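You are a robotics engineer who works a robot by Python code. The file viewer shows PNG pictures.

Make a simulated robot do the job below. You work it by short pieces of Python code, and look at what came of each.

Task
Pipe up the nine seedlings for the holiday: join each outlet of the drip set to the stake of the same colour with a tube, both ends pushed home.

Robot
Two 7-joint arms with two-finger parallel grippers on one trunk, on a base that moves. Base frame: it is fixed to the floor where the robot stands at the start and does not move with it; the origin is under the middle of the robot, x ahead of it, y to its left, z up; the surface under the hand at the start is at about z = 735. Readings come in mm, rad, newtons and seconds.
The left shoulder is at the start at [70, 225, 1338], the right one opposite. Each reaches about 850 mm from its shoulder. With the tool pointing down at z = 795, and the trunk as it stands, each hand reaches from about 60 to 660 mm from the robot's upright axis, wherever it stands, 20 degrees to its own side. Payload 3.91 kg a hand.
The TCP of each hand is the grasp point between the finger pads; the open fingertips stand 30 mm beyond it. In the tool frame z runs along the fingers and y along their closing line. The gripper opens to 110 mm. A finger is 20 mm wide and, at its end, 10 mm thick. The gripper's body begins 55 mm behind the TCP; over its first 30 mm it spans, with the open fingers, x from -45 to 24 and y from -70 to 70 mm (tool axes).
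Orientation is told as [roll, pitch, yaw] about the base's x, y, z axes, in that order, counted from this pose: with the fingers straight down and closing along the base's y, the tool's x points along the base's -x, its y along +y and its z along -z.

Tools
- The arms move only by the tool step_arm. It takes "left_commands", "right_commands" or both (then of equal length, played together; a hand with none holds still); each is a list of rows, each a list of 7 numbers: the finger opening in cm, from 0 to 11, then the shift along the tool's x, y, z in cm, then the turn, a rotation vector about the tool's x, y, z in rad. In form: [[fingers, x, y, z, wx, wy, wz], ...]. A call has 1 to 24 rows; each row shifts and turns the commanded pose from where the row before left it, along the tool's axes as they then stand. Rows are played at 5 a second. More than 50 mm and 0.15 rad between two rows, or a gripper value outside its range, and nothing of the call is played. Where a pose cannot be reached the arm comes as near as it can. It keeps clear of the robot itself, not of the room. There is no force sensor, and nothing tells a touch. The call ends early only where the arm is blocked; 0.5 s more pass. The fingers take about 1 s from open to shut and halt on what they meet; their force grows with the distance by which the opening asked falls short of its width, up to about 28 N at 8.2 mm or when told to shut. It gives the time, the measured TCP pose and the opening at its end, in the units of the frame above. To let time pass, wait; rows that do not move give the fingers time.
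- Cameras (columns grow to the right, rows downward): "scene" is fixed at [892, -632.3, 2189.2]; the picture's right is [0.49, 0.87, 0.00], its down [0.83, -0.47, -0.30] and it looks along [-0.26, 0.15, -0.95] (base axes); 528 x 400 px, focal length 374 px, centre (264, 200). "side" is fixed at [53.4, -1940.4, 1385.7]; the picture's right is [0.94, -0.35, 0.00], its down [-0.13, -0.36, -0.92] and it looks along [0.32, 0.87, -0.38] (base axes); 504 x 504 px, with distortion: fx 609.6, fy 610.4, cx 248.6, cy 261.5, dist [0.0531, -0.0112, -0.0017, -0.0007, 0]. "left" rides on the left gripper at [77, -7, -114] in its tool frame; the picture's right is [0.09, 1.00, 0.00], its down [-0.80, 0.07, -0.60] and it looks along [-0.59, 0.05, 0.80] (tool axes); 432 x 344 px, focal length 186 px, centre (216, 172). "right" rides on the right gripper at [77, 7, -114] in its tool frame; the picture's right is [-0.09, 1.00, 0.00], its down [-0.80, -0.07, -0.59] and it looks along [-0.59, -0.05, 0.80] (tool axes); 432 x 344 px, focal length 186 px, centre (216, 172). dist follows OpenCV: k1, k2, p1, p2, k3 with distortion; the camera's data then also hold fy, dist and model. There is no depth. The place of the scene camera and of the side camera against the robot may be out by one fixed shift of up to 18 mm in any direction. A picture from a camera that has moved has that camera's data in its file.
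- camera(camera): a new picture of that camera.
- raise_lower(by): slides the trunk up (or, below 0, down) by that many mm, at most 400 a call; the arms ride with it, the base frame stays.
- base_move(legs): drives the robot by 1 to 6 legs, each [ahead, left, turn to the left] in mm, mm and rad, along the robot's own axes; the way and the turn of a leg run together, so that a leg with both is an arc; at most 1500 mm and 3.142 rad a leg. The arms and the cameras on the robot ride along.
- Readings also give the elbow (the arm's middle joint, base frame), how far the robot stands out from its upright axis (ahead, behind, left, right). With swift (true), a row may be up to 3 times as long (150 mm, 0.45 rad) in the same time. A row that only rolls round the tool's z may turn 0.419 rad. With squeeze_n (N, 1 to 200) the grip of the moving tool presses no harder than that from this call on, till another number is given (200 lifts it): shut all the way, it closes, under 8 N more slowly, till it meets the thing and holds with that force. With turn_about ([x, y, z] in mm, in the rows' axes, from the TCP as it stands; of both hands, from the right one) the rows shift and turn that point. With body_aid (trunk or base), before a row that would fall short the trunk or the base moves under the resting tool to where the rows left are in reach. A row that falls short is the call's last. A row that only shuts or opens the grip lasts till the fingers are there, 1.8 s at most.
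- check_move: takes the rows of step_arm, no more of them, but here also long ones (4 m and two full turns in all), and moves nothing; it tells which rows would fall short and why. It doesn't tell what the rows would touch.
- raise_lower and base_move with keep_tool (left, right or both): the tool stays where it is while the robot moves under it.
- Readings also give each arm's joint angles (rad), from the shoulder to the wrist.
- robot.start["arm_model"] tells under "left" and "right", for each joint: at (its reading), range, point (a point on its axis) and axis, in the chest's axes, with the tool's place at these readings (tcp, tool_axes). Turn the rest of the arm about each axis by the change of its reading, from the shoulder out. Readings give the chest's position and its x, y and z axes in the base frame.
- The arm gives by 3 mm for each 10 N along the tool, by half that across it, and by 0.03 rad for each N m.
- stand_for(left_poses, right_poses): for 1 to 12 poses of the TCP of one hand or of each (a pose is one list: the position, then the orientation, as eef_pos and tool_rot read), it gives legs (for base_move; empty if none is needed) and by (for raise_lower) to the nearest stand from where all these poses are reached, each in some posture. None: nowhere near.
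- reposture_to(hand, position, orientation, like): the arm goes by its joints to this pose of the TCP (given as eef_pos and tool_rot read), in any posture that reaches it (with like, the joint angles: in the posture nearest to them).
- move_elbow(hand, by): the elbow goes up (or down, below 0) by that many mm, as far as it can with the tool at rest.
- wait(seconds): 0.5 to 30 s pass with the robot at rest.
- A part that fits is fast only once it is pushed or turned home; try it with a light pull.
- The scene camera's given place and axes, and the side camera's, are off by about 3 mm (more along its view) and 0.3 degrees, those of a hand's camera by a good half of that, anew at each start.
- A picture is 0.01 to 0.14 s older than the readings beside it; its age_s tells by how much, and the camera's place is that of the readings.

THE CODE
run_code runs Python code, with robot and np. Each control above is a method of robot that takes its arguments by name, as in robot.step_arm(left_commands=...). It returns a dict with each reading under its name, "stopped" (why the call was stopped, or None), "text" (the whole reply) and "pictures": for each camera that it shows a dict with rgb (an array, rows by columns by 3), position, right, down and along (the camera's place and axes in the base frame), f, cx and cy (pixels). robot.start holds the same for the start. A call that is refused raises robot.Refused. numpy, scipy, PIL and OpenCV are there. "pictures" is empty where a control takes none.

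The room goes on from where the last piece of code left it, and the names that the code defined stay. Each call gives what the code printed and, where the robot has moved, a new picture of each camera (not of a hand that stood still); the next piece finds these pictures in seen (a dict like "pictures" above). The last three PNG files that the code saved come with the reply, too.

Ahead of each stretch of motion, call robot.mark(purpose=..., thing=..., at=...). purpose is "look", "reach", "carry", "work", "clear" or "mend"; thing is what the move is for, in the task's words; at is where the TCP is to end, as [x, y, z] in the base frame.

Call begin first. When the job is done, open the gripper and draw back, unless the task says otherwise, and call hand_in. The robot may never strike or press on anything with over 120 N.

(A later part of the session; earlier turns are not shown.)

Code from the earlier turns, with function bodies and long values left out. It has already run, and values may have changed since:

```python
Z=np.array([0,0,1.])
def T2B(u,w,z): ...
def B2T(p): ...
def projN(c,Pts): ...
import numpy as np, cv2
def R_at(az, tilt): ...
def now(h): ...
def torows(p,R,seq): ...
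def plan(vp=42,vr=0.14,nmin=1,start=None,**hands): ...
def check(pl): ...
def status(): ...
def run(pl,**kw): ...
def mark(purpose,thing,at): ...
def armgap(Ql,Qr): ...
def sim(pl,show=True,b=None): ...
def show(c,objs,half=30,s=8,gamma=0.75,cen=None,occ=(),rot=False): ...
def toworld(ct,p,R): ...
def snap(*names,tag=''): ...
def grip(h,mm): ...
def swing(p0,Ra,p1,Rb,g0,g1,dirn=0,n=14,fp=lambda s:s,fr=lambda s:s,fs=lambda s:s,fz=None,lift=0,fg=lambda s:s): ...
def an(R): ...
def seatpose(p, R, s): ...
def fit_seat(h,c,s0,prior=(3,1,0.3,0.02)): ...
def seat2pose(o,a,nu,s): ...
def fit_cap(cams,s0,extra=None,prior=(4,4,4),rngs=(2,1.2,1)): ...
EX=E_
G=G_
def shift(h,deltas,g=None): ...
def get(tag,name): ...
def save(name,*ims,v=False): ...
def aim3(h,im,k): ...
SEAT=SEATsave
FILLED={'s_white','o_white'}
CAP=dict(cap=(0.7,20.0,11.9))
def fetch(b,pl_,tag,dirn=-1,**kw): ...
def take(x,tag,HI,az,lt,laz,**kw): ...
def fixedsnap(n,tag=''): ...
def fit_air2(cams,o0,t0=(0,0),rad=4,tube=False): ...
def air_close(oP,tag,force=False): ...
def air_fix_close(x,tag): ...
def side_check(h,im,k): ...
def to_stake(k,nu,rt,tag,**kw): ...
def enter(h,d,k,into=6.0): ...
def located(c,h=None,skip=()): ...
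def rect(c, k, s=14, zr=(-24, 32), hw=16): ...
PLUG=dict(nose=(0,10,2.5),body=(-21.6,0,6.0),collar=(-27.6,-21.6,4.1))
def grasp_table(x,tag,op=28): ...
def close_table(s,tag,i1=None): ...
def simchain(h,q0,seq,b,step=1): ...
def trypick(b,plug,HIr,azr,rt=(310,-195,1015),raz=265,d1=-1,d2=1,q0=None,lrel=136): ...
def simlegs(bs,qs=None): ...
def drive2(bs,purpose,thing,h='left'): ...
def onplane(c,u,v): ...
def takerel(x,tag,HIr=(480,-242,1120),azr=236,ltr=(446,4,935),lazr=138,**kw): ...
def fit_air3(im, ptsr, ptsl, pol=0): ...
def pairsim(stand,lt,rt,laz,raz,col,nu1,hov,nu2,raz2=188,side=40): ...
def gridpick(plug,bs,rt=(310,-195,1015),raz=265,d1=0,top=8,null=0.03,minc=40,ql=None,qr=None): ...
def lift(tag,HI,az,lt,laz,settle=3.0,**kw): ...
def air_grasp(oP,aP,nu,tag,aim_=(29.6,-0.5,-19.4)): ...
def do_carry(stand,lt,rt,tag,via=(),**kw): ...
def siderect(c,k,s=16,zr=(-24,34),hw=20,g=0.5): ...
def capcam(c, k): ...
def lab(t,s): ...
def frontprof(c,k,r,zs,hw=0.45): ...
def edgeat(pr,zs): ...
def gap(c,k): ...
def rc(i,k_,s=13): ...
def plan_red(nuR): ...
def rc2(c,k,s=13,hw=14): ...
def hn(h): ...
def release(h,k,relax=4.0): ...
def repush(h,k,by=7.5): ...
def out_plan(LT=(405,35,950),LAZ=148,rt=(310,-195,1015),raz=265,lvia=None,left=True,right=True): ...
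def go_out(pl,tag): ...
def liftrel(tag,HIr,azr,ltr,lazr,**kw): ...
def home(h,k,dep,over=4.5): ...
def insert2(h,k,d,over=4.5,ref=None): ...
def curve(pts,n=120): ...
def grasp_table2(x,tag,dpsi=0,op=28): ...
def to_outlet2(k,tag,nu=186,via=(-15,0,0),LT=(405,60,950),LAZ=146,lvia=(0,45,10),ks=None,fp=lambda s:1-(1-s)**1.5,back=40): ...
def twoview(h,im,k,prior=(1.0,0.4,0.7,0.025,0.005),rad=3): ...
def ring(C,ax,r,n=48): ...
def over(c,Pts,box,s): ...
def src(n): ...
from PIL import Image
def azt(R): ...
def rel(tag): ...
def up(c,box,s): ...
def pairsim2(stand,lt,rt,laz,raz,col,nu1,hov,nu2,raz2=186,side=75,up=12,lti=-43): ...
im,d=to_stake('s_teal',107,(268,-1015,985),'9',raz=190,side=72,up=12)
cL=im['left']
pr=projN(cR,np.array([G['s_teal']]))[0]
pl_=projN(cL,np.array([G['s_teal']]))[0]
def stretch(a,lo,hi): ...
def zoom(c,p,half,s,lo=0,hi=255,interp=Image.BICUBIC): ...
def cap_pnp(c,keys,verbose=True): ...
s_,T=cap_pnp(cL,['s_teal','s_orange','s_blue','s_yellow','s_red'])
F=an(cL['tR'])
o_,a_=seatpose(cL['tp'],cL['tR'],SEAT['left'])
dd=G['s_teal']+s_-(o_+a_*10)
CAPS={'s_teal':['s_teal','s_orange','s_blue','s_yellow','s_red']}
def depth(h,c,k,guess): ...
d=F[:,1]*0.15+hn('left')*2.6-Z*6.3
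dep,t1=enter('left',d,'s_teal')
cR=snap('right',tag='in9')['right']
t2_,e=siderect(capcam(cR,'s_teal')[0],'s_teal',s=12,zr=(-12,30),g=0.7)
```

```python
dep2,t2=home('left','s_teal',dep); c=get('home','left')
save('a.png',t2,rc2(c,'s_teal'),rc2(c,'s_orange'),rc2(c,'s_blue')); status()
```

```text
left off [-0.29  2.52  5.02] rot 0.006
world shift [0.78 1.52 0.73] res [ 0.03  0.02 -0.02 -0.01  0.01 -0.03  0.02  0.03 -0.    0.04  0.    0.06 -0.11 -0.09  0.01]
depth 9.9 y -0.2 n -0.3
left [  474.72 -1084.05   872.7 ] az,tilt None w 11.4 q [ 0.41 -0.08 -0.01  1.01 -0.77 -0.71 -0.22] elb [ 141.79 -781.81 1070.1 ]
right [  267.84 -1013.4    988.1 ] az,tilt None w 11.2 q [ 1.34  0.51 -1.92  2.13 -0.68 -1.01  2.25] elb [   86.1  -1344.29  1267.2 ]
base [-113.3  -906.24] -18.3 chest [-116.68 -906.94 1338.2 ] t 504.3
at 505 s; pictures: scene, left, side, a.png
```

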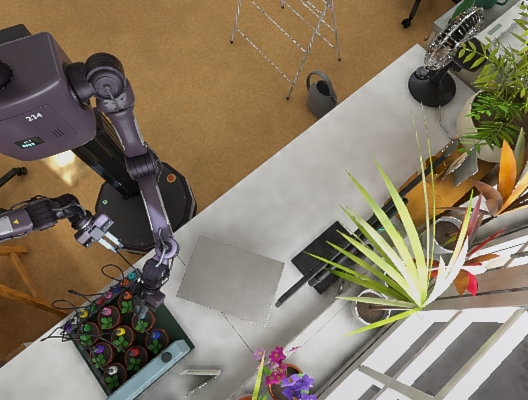

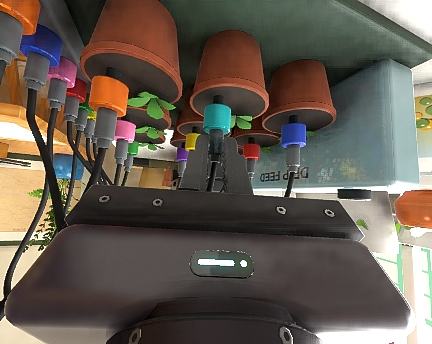

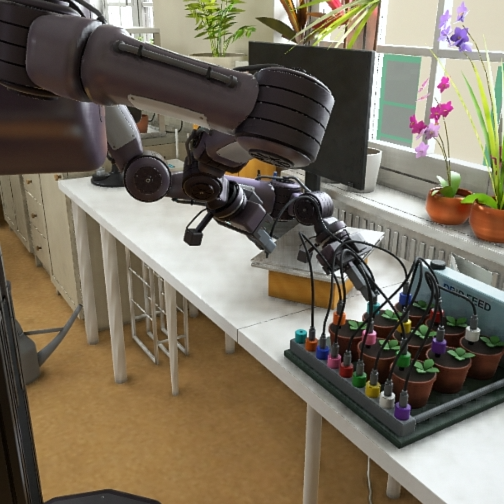

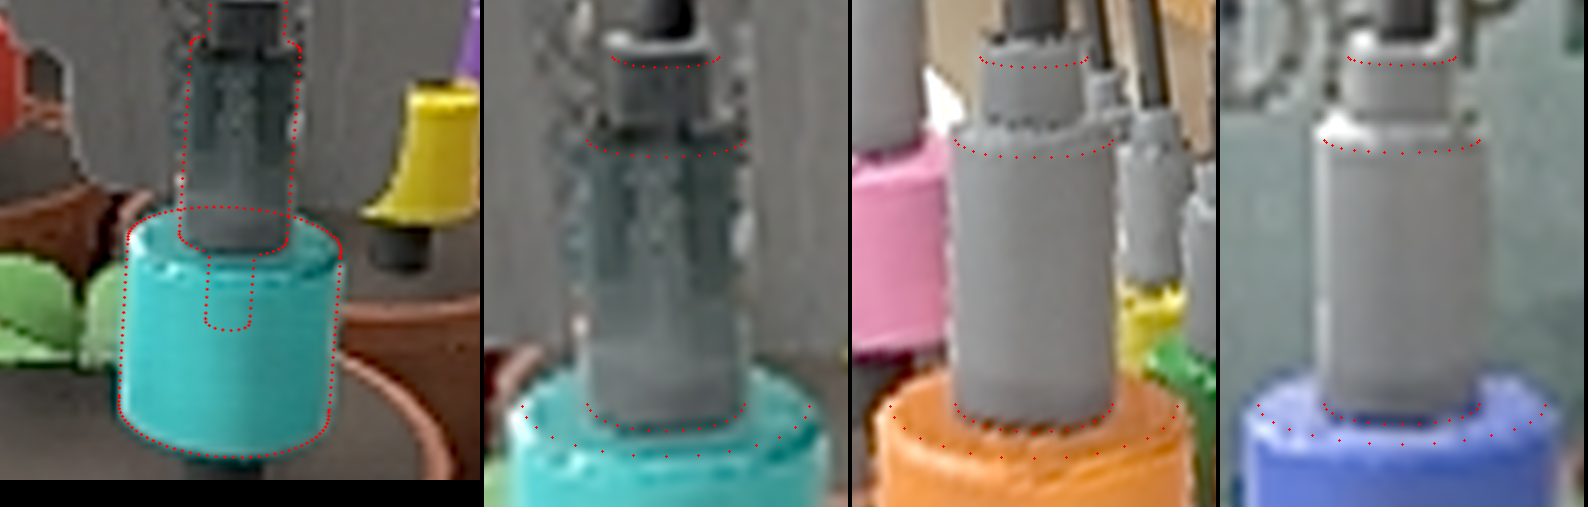

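```python
FILLED.add('s_teal')
def outlet_plan(k,nu,via,LT,LAZ,lvia,back,fp=lambda s:1-(1-s)**1.5,dz=0):
    p,R=now('left'); n_=an(R)[:,2]; p1=p+n_*back+Z*(12+dz)
    w_=swing(p1,R,T2B(*LT),R_at(LAZ,-45),22,42,n=8,fz=lambda s:1-(1-s)**2,fr=lambda s:s**1.5,fs=lambda s:s**1.5)
    wl=[(p1,R,22)]+[(q+T2B(*lvia)*np.sin(np.pi*(i+1)/8),Rq,g) for i,(q,Rq,g) in enumerate(w_)]
    ph,Rh=seat2pose(G[k]+Z*17,-Z,nu,SEAT['right']); pv=ph+Z*20+T2B(*via)
    wr=swing(*now('right'),pv,Rh,0,0,n=6,fp=fp,fz=lambda s:s**0.9)+[(ph+Z*5,Rh,0),(ph,Rh,0)]
    pl=plan(left=wl,right=wr,vp=30); o_=sim(pl); gp=armgap(np.array(o_['left']),np.array(o_['right'])).min()
    return pl,ph,gp
for LT,LAZ,nu in [((335,-935,905),105,184),((335,-915,910),105,184),((350,-925,905),100,188)]:
    pl,ph,gp=outlet_plan('o_teal',nu,(-30,0,0),LT,LAZ,(0,25,0),60,fp=lambda s:s)
    print([np.round(B2T(s[0])).astype(int).tolist() for s in pl['left'][1]]); print([np.round(B2T(s[0])).astype(int).tolist() for s in pl['right'][1]])
```

```text
left 9 rows; err 0.0 margin 0.34 camgap 127 q [-0.12  0.33 -0.05  1.8  -1.08 -0.56  0.31] near {'set': 56, 'tubes': 52, 'bluearch': -18, 'laptop': 40}
right 9 rows; err 0.0 margin 0.34 camgap 155 q [ 1.06  0.48 -2.12  1.66  0.15 -0.85  1.64] near {'set': 24, 'tubes': 22, 'bluearch': 0}
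arm gap 65
[[470, -1069, 875], [462, -1042, 880], [450, -1017, 885], [433, -995, 891], [415, -973, 895], [394, -955, 900], [368, -942, 903], [346, -937, 905], [335, -935, 905]]
[[269, -1017, 977], [271, -1025, 956], [273, -1033, 936], [275, -1041, 916], [277, -1049, 896], [281, -1058, 876], [292, -1063, 859], [307, -1064, 850], [311, -1064, 843]]
left 10 rows; err 0.0 margin 0.33 camgap 127 q [-0.14  0.39 -0.03  1.83 -1.1  -0.51  0.36] near {'set': 56, 'tubes': 51, 'bluearch': -19, 'laptop': 40}
right 10 rows; err 0.0 margin 0.36 camgap 154 q [ 1.04  0.5  -2.09  1.66  0.16 -0.84  1.61] near {'set': 24, 'tubes': 22, 'bluearch': 0}
arm gap 78
[[471, -1070, 875], [463, -1045, 880], [453, -1021, 885], [439, -999, 890], [424, -977, 896], [407, -957, 900], [388, -940, 905], [365, -926, 908], [345, -918, 910], [335, -915, 910]]
[[269, -1017, 978], [270, -1023, 960], [272, -1030, 942], [274, -1037, 924], [276, -1045, 907], [278, -1052, 889], [283, -1060, 872], [295, -1063, 857], [308, -1064, 849], [311, -1064, 843]]
left 9 rows; err 0.0 margin 0.27 camgap 127 q [-0.03  0.36 -0.04  1.71 -1.19 -0.5   0.3 ] near {'set': 56, 'tubes': 51, 'bluearch': -18, 'laptop': 40}
right 9 rows; err 0.0 margin 0.33 camgap 155 q [ 1.07  0.51 -2.12  1.66  0.16 -0.78  1.59] near {'set': 24, 'tubes': 17, 'bluearch': -4}
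arm gap 79
[[470, -1070, 875], [462, -1043, 880], [452, -1018, 885], [438, -995, 890], [422, -972, 895], [404, -952, 899], [381, -936, 903], [361, -928, 905], [350, -925, 905]]
[[269, -1017, 977], [271, -1025, 956], [273, -1033, 936], [275, -1042, 916], [278, -1050, 896], [281, -1059, 877], [292, -1065, 859], [307, -1065, 850], [312, -1065, 843]]
at 505 s; pictures: none, as the robot has not moved
```

```python
cl=release('left','s_teal'); save('b.png',rc2(cl,'s_teal'),rc2(cl,'s_orange'),rc2(cl,'s_blue'))
k='o_teal'
pl,ph,gp=outlet_plan(k,184,(-30,0,0),(335,-935,905),105,(0,25,0),60,fp=lambda s:s); r=check(pl)
if 'every row' in r['text'] and gp>35:
    mark('carry','tube',ph); run(pl); im=snap('right','left',tag='hovr9')
    s,i1=fit_seat('right',im['right'],SEAT['right'],prior=(1.0,0.4,0.1,0.005))
    d,t=aim3('right',im,k); t2_,e=siderect(capcam(im['left'],k)[0],k,s=12,zr=(-12,30),g=0.8); print('side dir',an(now('right')[1])[:,2]@e)
    x,d2,T=twoview('right',im,k); save('a.png',t,t2_,*T); status()
```

```text
left off [ 0.16  0.29 -6.6 ] rot 0.013
left width 22.7 None
left 9 rows; err 0.0 margin 0.34 camgap 127 q [-0.13  0.33 -0.04  1.82 -1.08 -0.56  0.32] near {'set': 54, 'tubes': 53, 'bluearch': -18, 'laptop': 40}
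right 9 rows; err 0.0 margin 0.32 camgap 155 q [ 1.07  0.48 -2.14  1.68  0.16 -0.86  1.65] near {'set': 24, 'tubes': 22, 'bluearch': 0}
arm gap 65
every row is in reach
left off [-1.52 -1.49  1.5 ] rot 0.003
right off [ 1.86 -1.22 -0.31] rot 0.007
right seat a,y,n [ 32.04   0.07 -23.07] lean 0.7 sd [0.21 0.11 0.1 ] (37, 0.3783524640302457)
right pose error [-0.52 -0.01 -1.41] [-0.03  0.11  0.  ] sd [1.28 0.41 0.67] {'o_teal': (-0.0, -0.1)}
tip to hole: y 1.40 n 1.13 down 5.22 axis lean [-0.14 -0.25]
side dir 0.9952926652557313
right seat [ 32.3    0.04 -23.49] lean n,y [3.4 0. ] sd [0.24 0.11 0.43] shift [-0.92 -0.25  0.31] {'p1': (42, 0.33), 's1': (121, 0.42), 'f2': (16, 0.33), 'p2': (39, 0.43), 's2': (69, 0.33)}
two-view y 1.59 n 0.51 down 5.70 socket-G [1.08 0.19 0.77]
left [ 333.48 -936.49  906.5 ] az,tilt None w 42.6 q [-0.15  0.06  0.17  1.81 -1.26 -0.73  0.16] elb [   3.55 -682.21 1039.1 ]
right [  313.28 -1065.06   842.8 ] az,tilt None w 11.2 q [ 1.14  0.45 -2.22  1.68  0.14 -0.87  1.75] elb [   77.86 -1328.93  1209.8 ]
base [-113.2  -906.26] -18.3 chest [-112.76 -907.16 1337.7 ] t 511.4
at 511 s; pictures: scene, right, left, side, b.png, a.png
```

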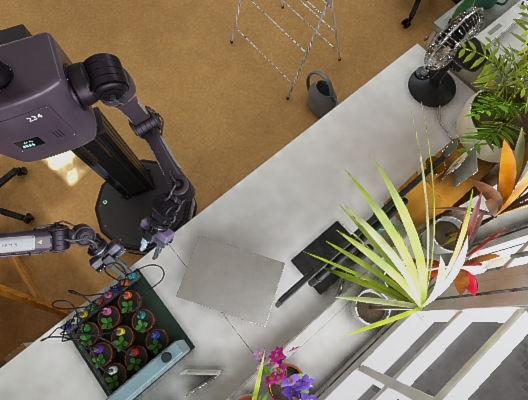

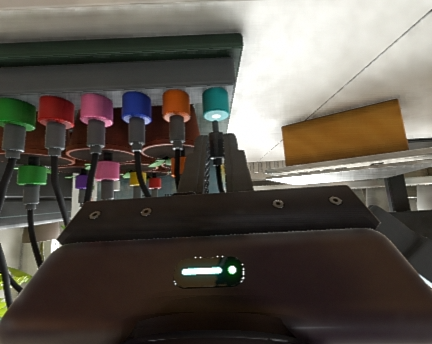

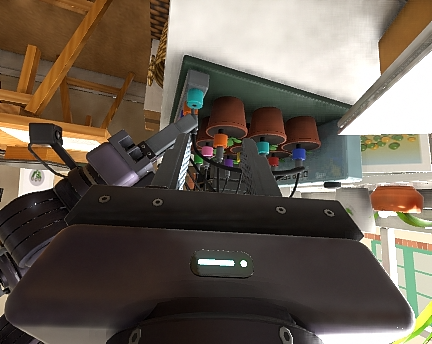

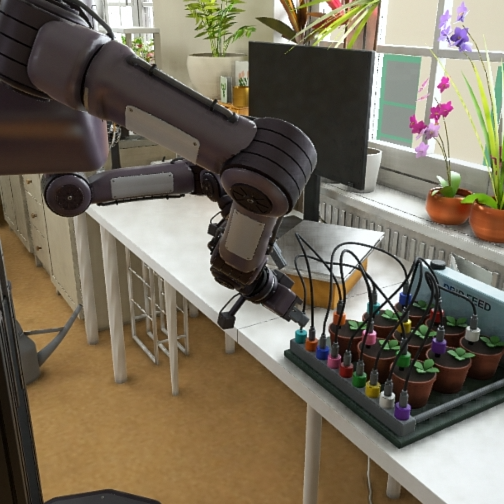

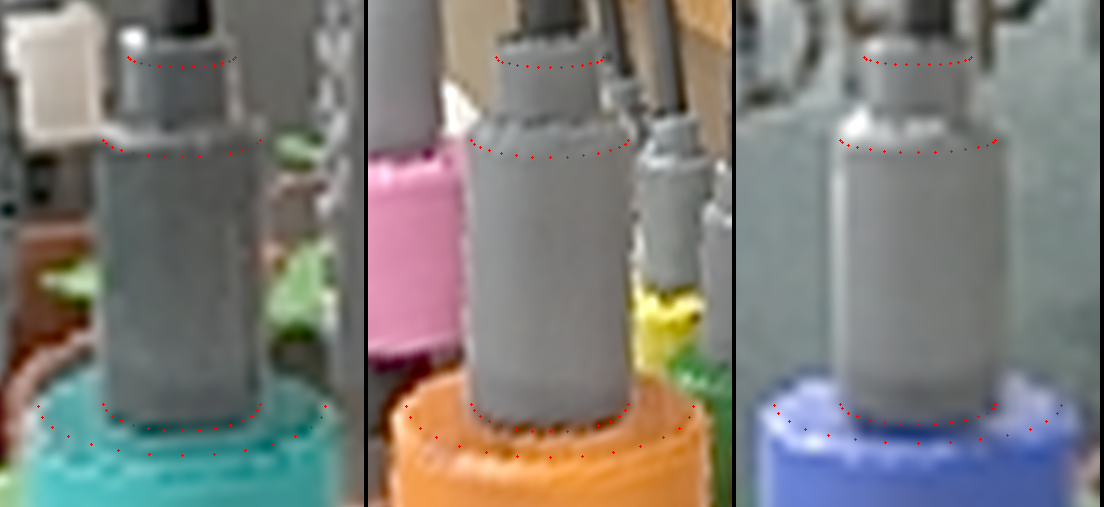

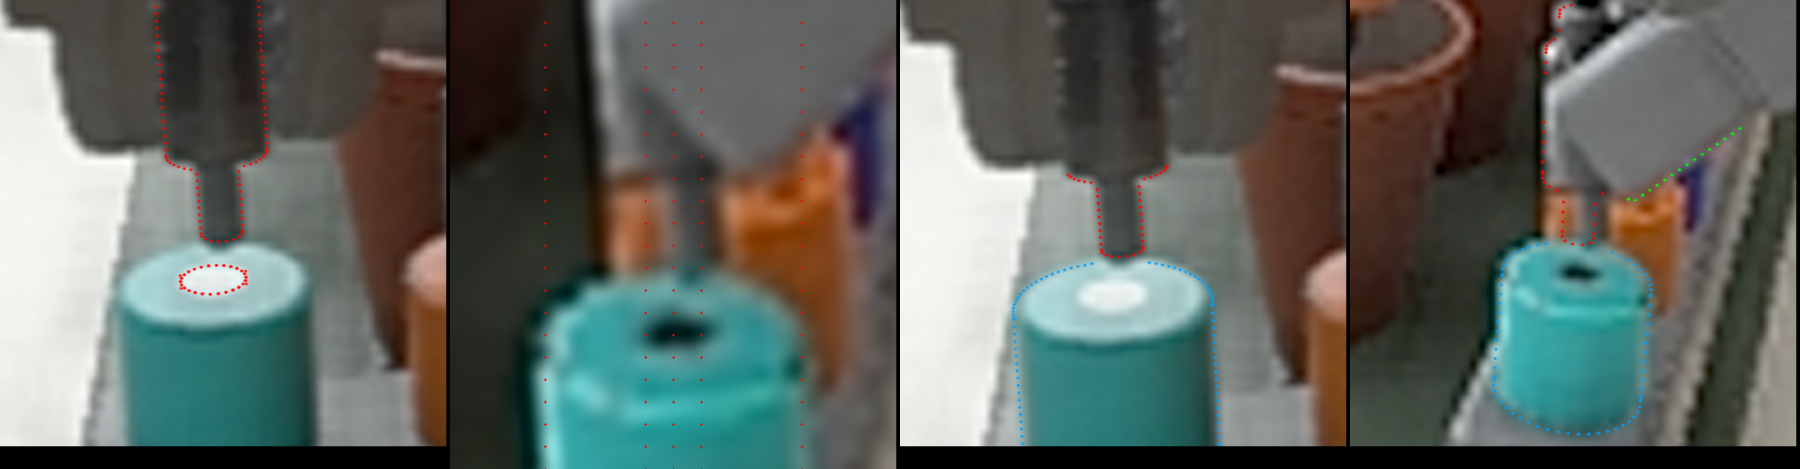

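```python
cR=im['right']; cL=im['left']
CAPS['o_teal']=['o_teal','o_orange','o_blue','o_pink','o_red']
s_,T=cap_pnp(cR,CAPS['o_teal'])
F=an(cR['tR']); o_,a_=seatpose(cR['tp'],cR['tR'],SEAT['right']); dd=G[k]+s_-(o_+a_*10); print('y %.2f n %.2f down %.2f'%(dd@F[:,1],dd@hn('right'),-dd[2]))
t2_,e=siderect(capcam(cL,k)[0],k,s=18,zr=(-10,48),g=0.9)
save('a.png',t2_,np.vstack(T[:3]))
```

```text
o_teal [0.44 0.12 0.97] (128, 0.404498755307602)
o_orange [0.55 0.19 1.12] (114, 0.3071525056668101)
o_blue [0.65 0.31 1.14] (107, 0.22717634225819422)
o_pink [0.9  0.56 1.2 ] (84, 0.2761945419613481)
o_red [0.99 0.54 1.15] (89, 0.2586294576625529)
world shift [1.42 0.09 0.77] res [ 0.06 -0.03  0.12  0.01  0.03  0.02  0.    0.05 -0.02 -0.05 -0.05 -0.07 -0.04 -0.01 -0.07]
y 1.42 n 0.24 down 5.87
at 511 s; pictures: a.png
```

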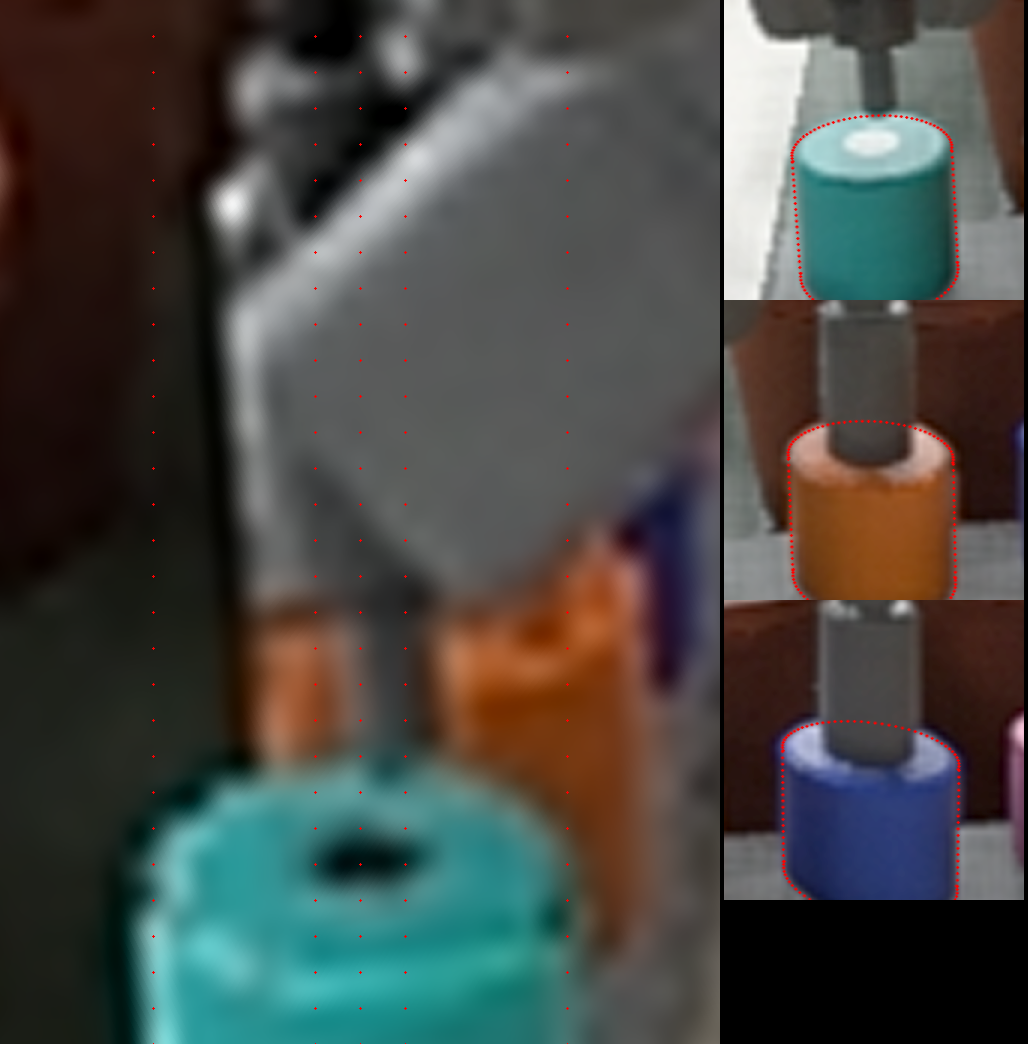

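```python
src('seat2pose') 
s,i1=fit_seat('right',cR,[31.6,0.07,-22.3,0.078],prior=(1.0,0.4,0.1,0.005)); SEAT['right']=np.array(s[:4]); print(SEAT['right'])
o_,a_=seatpose(cR['tp'],cR['tR'],SEAT['right']); dd=G[k]+s_-(o_+a_*10); print('y %.2f n %.2f down %.2f'%(dd@F[:,1],dd@hn('right'),-dd[2]),'axis n',a_@hn('right'))
ph,Rh=seat2pose(G[k]+s_+Z*15.0,-Z,184,SEAT['right']); print(B2T(ph-now('right')[0]))
pl=plan(right=swing(*now('right'),ph,Rh,0,0,n=4),nmin=2); sim(pl)
```

```text
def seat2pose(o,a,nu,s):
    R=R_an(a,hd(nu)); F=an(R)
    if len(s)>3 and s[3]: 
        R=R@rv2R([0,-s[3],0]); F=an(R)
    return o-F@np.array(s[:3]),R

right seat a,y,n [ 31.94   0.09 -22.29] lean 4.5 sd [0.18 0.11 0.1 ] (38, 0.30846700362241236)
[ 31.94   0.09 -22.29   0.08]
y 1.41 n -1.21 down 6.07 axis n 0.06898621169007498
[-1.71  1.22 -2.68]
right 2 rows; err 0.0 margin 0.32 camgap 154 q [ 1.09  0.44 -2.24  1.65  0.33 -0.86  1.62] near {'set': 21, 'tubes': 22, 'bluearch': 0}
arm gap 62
at 511 s; pictures: none, as the robot has not moved
```

```python
mark('carry','tube',ph); run(pl); im=snap('right','left',tag='hovr9b'); cR=im['right']; cL=im['left']
s_,T=cap_pnp(cR,CAPS['o_teal'],verbose=False)
F=an(cR['tR']); o_,a_=seatpose(cR['tp'],cR['tR'],SEAT['right']); dd=G[k]+s_-(o_+a_*10); print('y %.2f n %.2f down %.2f'%(dd@F[:,1],dd@hn('right'),-dd[2]),'axis n',a_@hn('right'))
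t2_,e=siderect(capcam(cL,k)[0],k,s=18,zr=(-10,44),g=0.9)
cw=dict(cR); cw['position']=cR['position']-s_
save('a.png',t2_,show(cw,[(o_-s_,a_,PLUG),(G[k],-Z,dict(r=(0,0.01,3.9)))],half=30,s=12,rot=True,cen=projN(cR,(o_+a_*8)[None])[0],occ=[]))
```

```text
right off [-2.68  0.31  0.68] rot 0.009
world shift [-1.02 -0.16  0.64] res [ 0.02 -0.02  0.03  0.01  0.04  0.01 -0.   -0.01  0.   -0.03 -0.03 -0.06  0.01  0.01  0.  ]
y -0.61 n -0.13 down 5.86 axis n -0.0019605515904884967
at 513 s; pictures: scene, right, side, a.png
```

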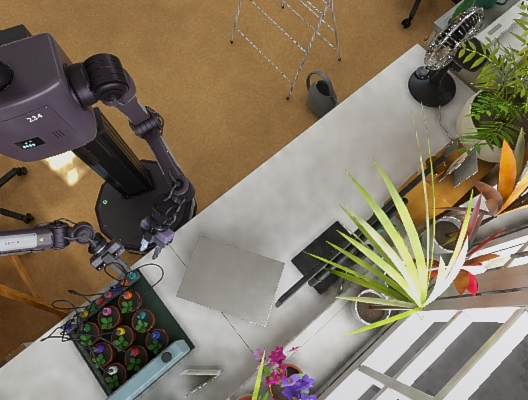

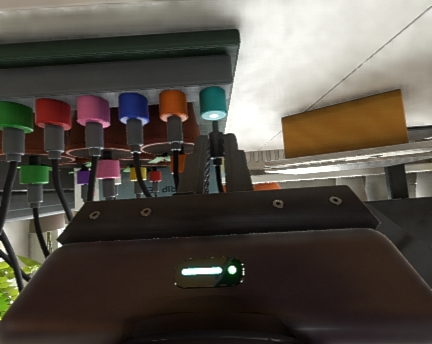

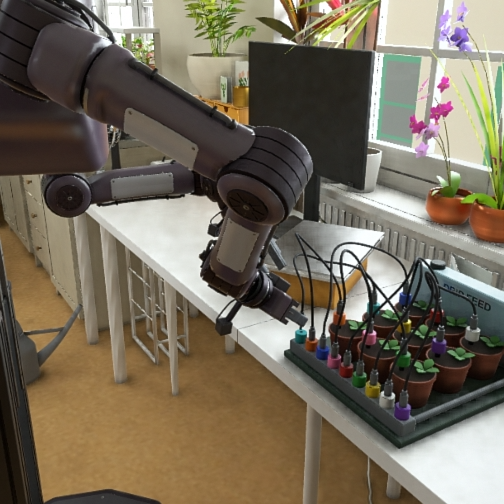

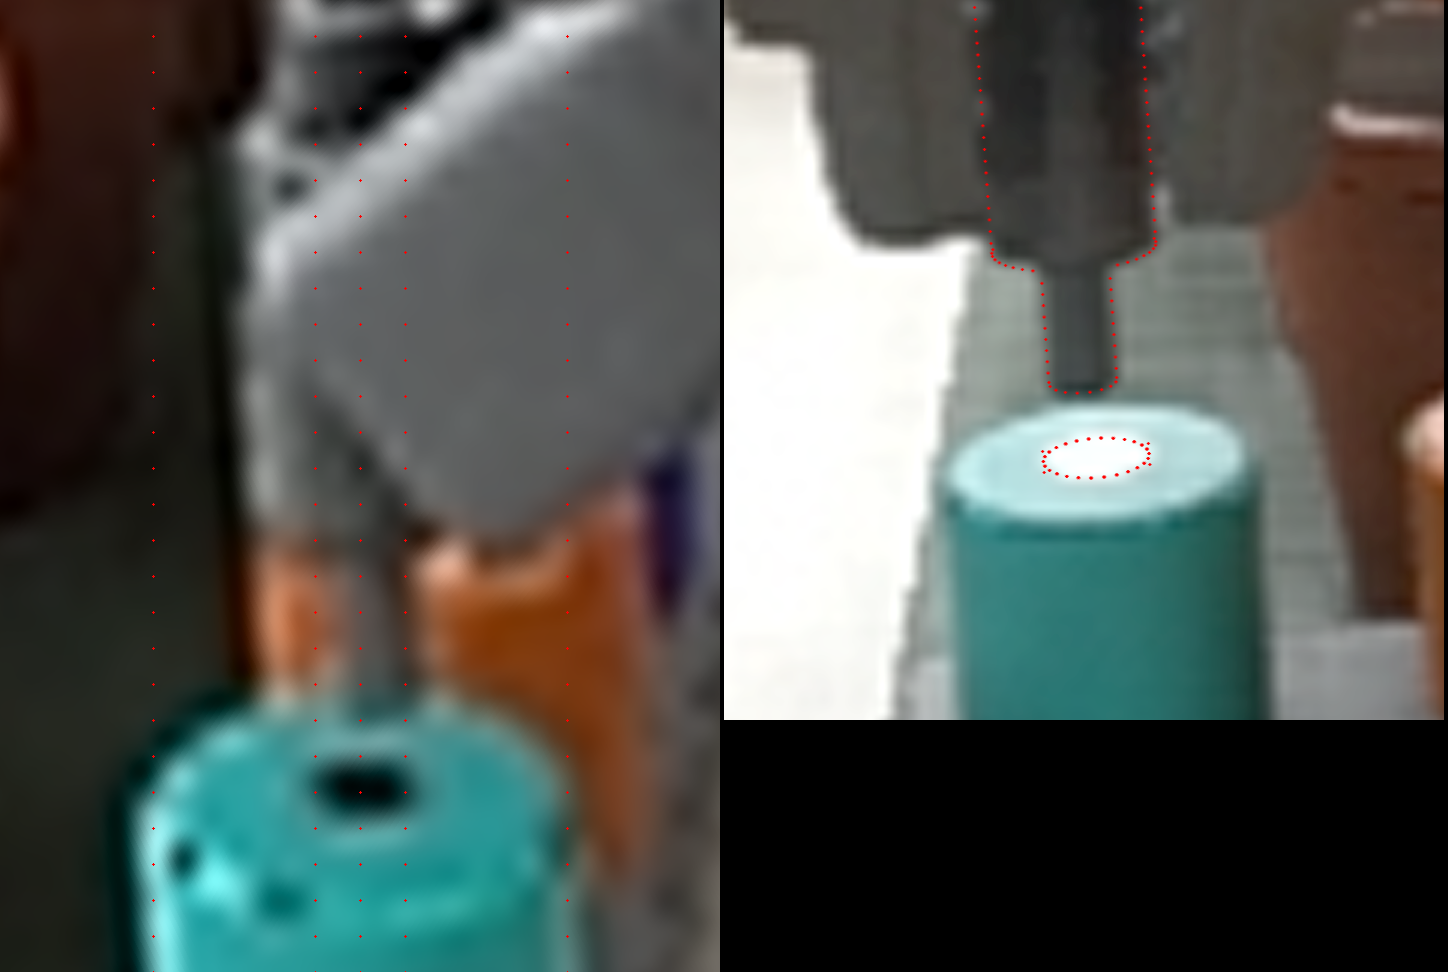

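```python
d=F[:,1]*(-0.55)+hn('right')*(-0.4)-Z*5.9
ok,T=insert2('right',k,d,ref='o_orange'); print(ok)
cL=snap('left',tag='homeL9')['left']
save('a.png',*T); save('b.png',rc2(cL,k),rc2(cL,'s_teal'),rc2(cL,'s_orange')); status()
```

```text
right off [0.33 0.79 1.8 ] rot 0.005
world shift [0.23 0.55 0.49] res [ 0.03 -0.01  0.09 -0.02  0.03 -0.06 -0.02 -0.01 -0.04 -0.02 -0.02 -0.02  0.02  0.01  0.03]
depth 4.0 y -0.2 n -0.4
right off [ 0.41 -0.12  3.73] rot 0.009
world shift [1.75 0.29 0.11] res [ 0.1  -0.01  0.37 -0.02  0.05 -0.08 -0.03 -0.   -0.11 -0.06 -0.06 -0.14 -0.01  0.02 -0.08]
depth 10.2 y -0.2 n 0.6
True
left [ 331.28 -936.29  907.1 ] az,tilt None w 42.6 q [-0.15  0.06  0.17  1.8  -1.26 -0.74  0.16] elb [   2.18 -687.95 1036.3 ]
right [  311.88 -1063.28   823.9 ] az,tilt None w 11.4 q [ 1.03  0.43 -2.23  1.59  0.4  -0.85  1.57] elb [   63.42 -1316.89  1180.4 ]
base [-113.22 -906.36] -18.3 chest [-115.9 -908.2 1335.9] t 515.2
at 515 s; pictures: scene, right, side, a.png, b.png
```

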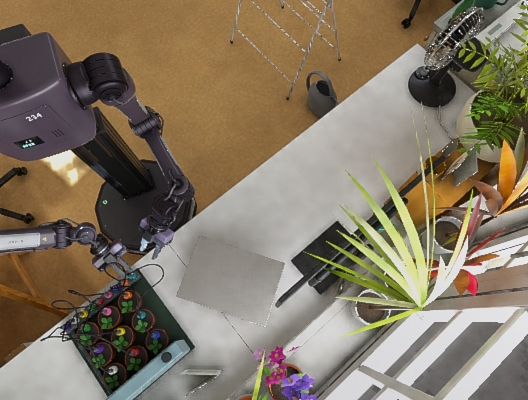

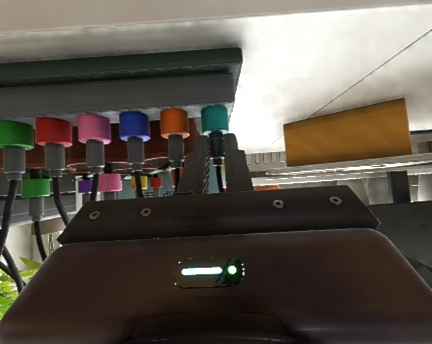

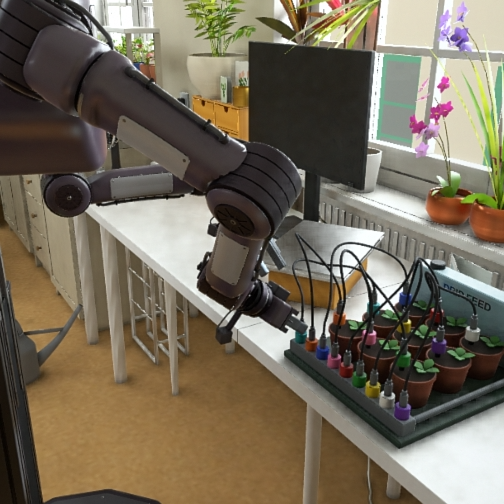

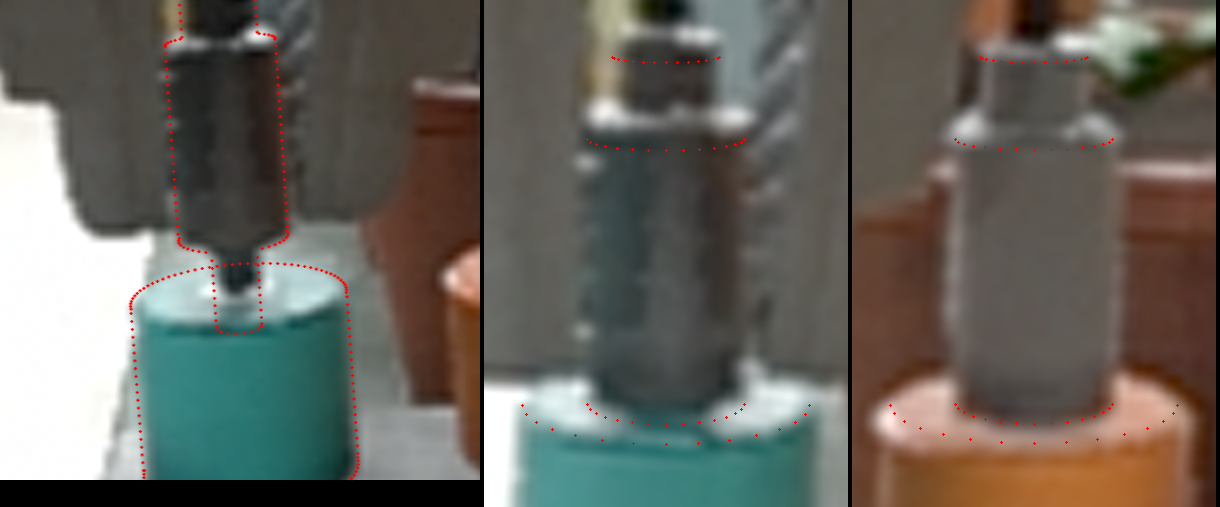

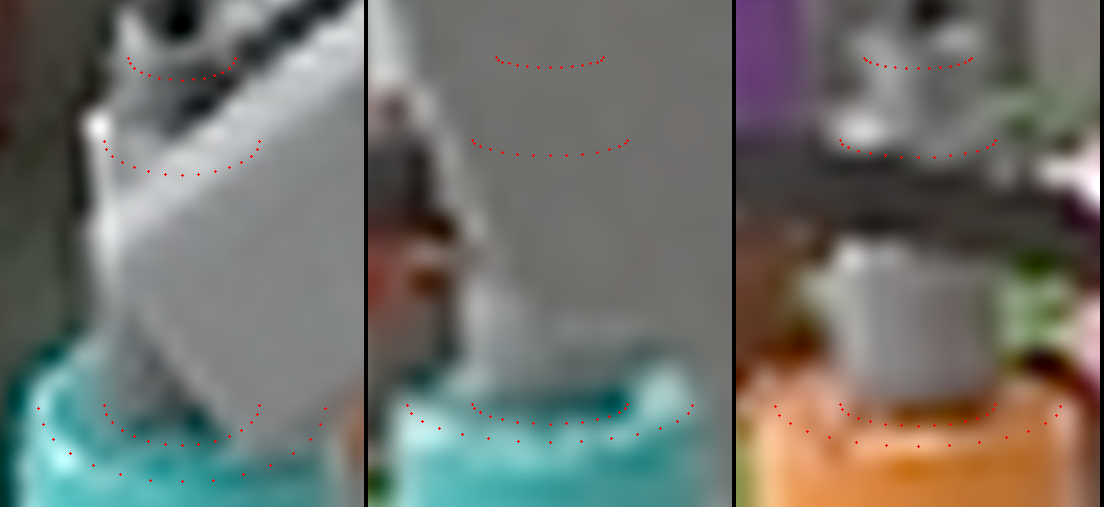

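```python
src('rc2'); 
c=get('home','right')
s_,T=cap_pnp(c,['o_orange','o_blue','o_pink','o_red']); cw=dict(c); cw['position']=c['position']-s_
def rc3(cw,k,s=16,hw=14,zr=(-8,31)):
    v=cw['position']-G[k]; e=np.array([-v[1],v[0],0]); e/=np.linalg.norm(e); zz=np.arange(zr[1],zr[0],-1/s); yy=np.arange(-hw,hw,1/s)
    X=G[k]+zz[:,None,None]*Z+yy[None,:,None]*e; uv=projN(cw,X).astype(np.float32)-0.5
    t=cv2.remap((255*(cw['rgb']/255.)**0.7).astype(np.uint8),uv[...,0],uv[...,1],cv2.INTER_CUBIC)
    for z_ in range(zr[0],zr[1],2):
        for x_ in (0,t.shape[1]-8): cv2.line(t,(x_,int((zr[1]-z_)*s)),(x_+8,int((zr[1]-z_)*s)),(255,0,0) if z_%10==0 else (255,255,0),1)
    return t
save('a.png',*[rc3(cw,q) for q in ('o_teal','o_orange','o_blue','o_pink')])
t2_,e=siderect(capcam(cL,k)[0],k,s=18,zr=(-10,36),g=0.9); save('b.png',t2_)
```

```text
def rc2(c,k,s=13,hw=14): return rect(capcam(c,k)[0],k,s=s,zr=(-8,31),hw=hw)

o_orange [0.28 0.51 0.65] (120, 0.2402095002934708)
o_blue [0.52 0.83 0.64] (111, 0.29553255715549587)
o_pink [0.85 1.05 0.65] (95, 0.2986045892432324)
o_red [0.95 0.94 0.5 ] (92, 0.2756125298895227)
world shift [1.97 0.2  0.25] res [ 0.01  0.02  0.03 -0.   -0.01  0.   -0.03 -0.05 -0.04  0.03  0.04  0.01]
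at 515 s; pictures: a.png, b.png
```

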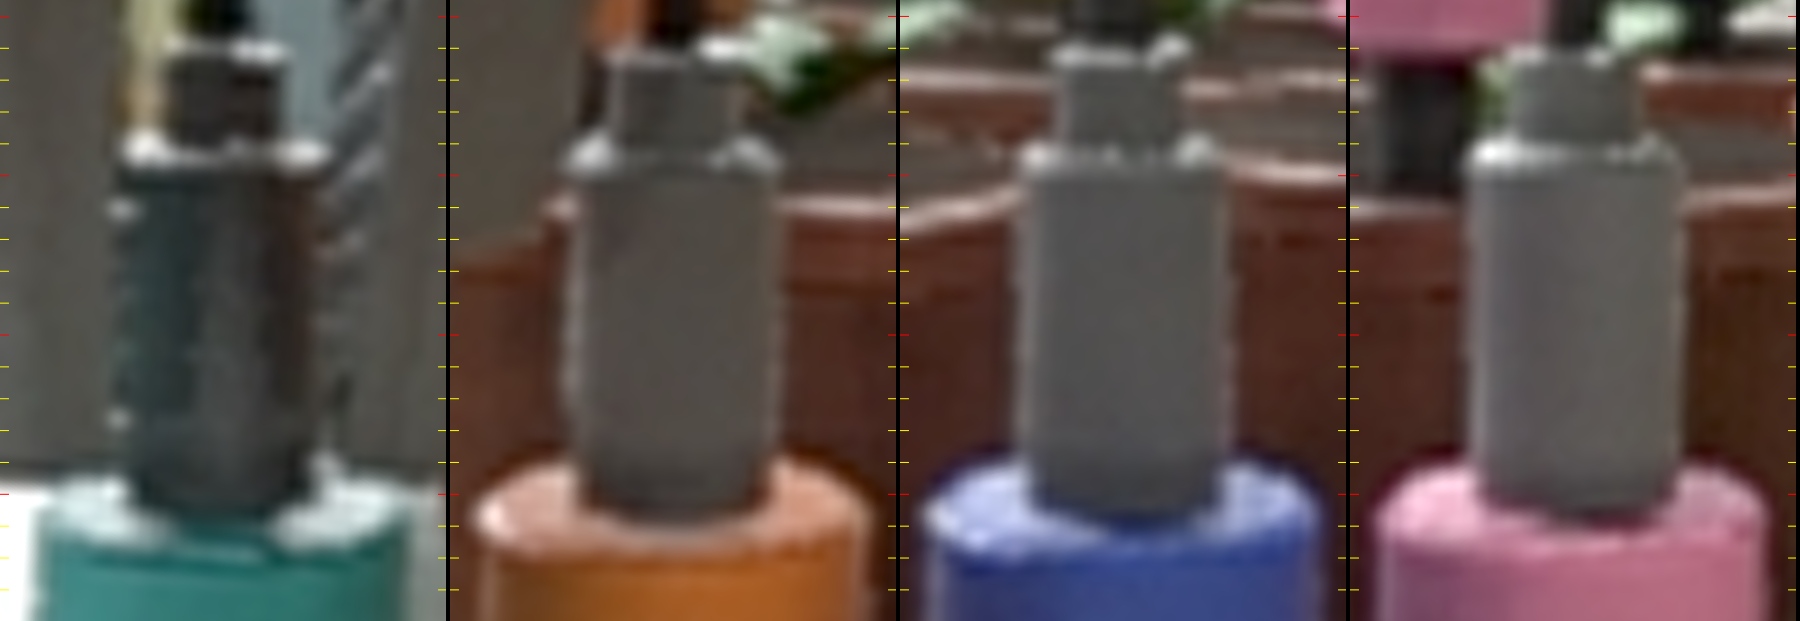

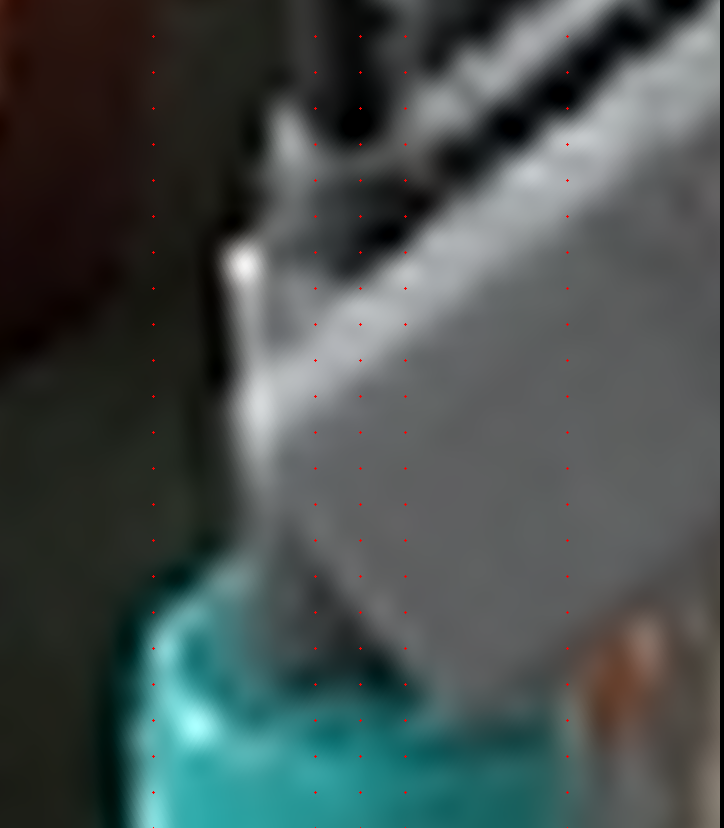

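```python
p0=now('right')[0]; v=-Z*1.8+hn('right')*0.6
mark('work','tube',p0-Z*0.3); run(shift('right',[v*0.6,v*0.4])); print(B2T(now('right')[0]-p0))
def cmp(c,ks,refs):
    s_,T=cap_pnp(c,refs,verbose=False); cw=dict(c); cw['position']=c['position']-s_; return [rc3(cw,q) for q in ks]
c=snap('right',tag='home9b')['right']
save('a.png',*cmp(c,('o_teal','o_orange','o_blue','o_pink'),['o_orange','o_blue','o_pink','o_red']))
```

```text
right off [0.6  0.03 1.7 ] rot 0.005
[ 0.   0.  -0.1]
world shift [2.29 0.26 0.16] res [ 0.   -0.01  0.01  0.01  0.03  0.   -0.02 -0.04 -0.02  0.01  0.02  0.01]
at 516 s; pictures: scene, side, a.png
```

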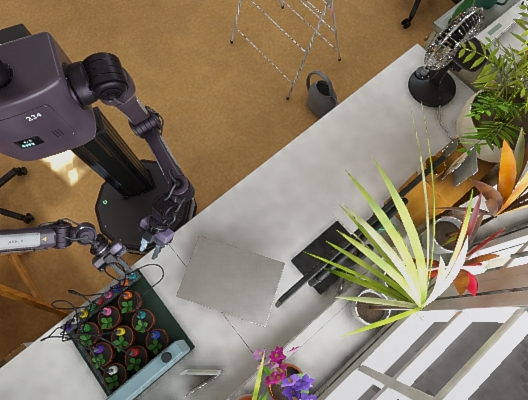

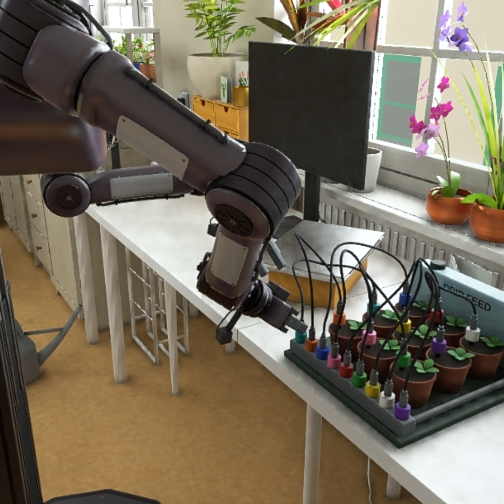

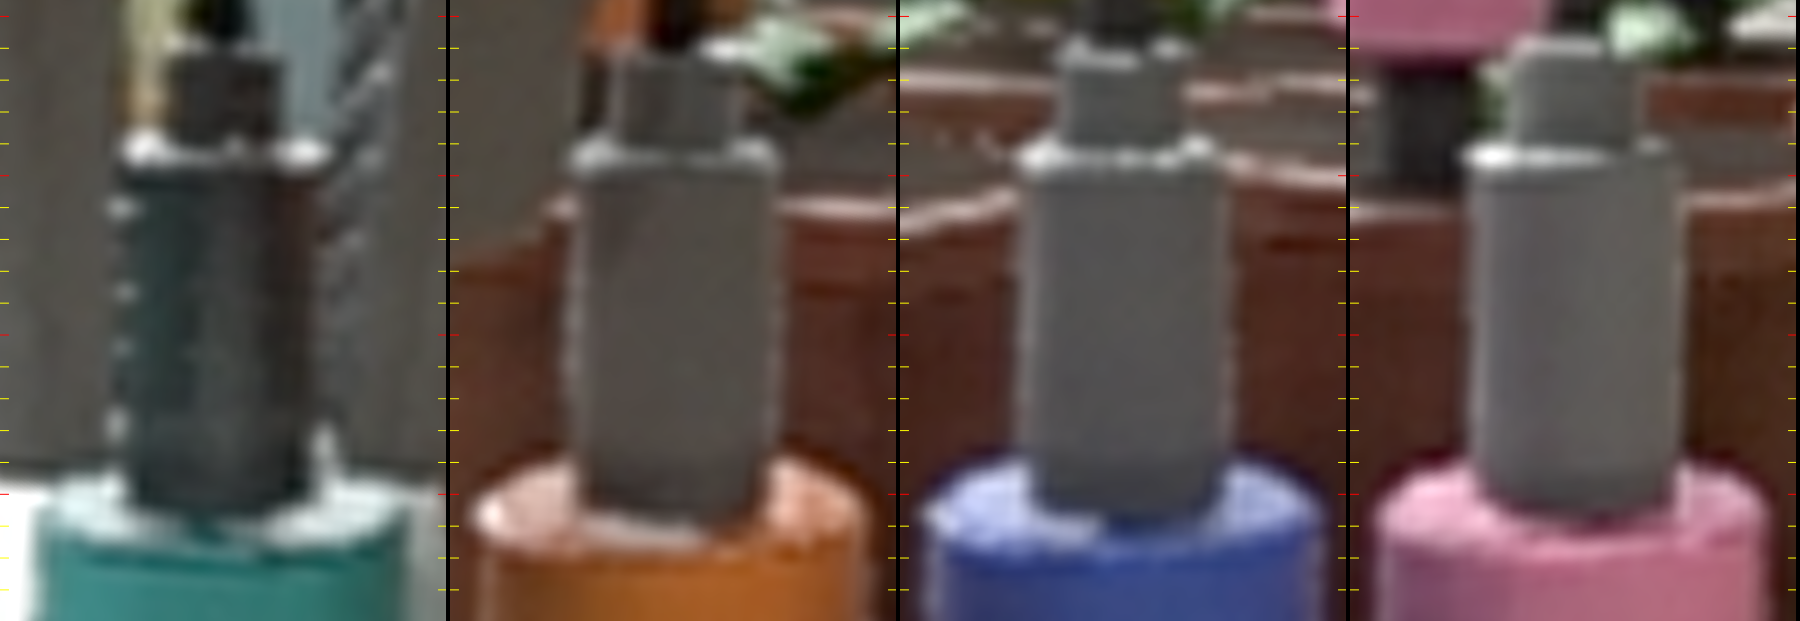

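```python
p,R=now('right'); v=Z*5.3+hn('right')*1.0; mark('clear','tube',p); seq=[(p+v*0.7,R,0),(p+v,R,22)]
run({'right':(torows(p,R,seq),seq)}); grip('right',22); c=snap('right',tag='rel')['right']; FILLED.add('o_teal')
save('a.png',*cmp(c,('o_teal','o_orange','o_blue','o_pink'),['o_orange','o_blue','o_pink','o_red'])); status()
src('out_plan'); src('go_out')
```

```text
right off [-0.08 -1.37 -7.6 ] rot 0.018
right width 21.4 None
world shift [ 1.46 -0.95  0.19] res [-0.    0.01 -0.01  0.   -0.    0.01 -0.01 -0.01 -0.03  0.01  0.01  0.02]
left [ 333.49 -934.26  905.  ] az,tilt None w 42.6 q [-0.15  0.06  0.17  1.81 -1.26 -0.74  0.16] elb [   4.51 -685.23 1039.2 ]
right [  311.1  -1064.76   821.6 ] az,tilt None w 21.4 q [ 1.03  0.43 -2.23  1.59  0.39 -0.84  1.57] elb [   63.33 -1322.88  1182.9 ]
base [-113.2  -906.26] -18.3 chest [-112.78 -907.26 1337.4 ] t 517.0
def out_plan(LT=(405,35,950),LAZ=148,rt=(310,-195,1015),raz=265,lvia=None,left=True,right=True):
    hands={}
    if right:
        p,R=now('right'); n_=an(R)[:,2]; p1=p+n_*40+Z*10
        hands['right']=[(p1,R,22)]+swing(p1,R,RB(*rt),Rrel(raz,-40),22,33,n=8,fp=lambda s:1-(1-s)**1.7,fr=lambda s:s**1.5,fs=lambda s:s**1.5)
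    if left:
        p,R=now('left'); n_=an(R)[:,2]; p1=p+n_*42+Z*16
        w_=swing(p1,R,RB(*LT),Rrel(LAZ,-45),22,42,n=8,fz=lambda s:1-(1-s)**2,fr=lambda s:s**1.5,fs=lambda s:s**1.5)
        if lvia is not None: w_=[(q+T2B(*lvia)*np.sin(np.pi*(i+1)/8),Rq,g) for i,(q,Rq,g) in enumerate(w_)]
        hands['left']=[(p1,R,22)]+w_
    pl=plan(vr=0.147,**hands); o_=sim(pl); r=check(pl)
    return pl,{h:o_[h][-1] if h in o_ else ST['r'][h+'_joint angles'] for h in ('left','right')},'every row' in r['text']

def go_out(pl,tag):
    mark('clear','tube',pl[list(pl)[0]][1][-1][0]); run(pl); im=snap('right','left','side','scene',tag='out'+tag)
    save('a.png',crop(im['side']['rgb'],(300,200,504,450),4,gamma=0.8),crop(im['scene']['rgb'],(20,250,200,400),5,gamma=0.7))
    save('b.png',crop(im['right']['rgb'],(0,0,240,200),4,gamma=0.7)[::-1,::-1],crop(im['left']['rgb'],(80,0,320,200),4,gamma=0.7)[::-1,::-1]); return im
at 517 s; pictures: scene, right, side, a.png
```

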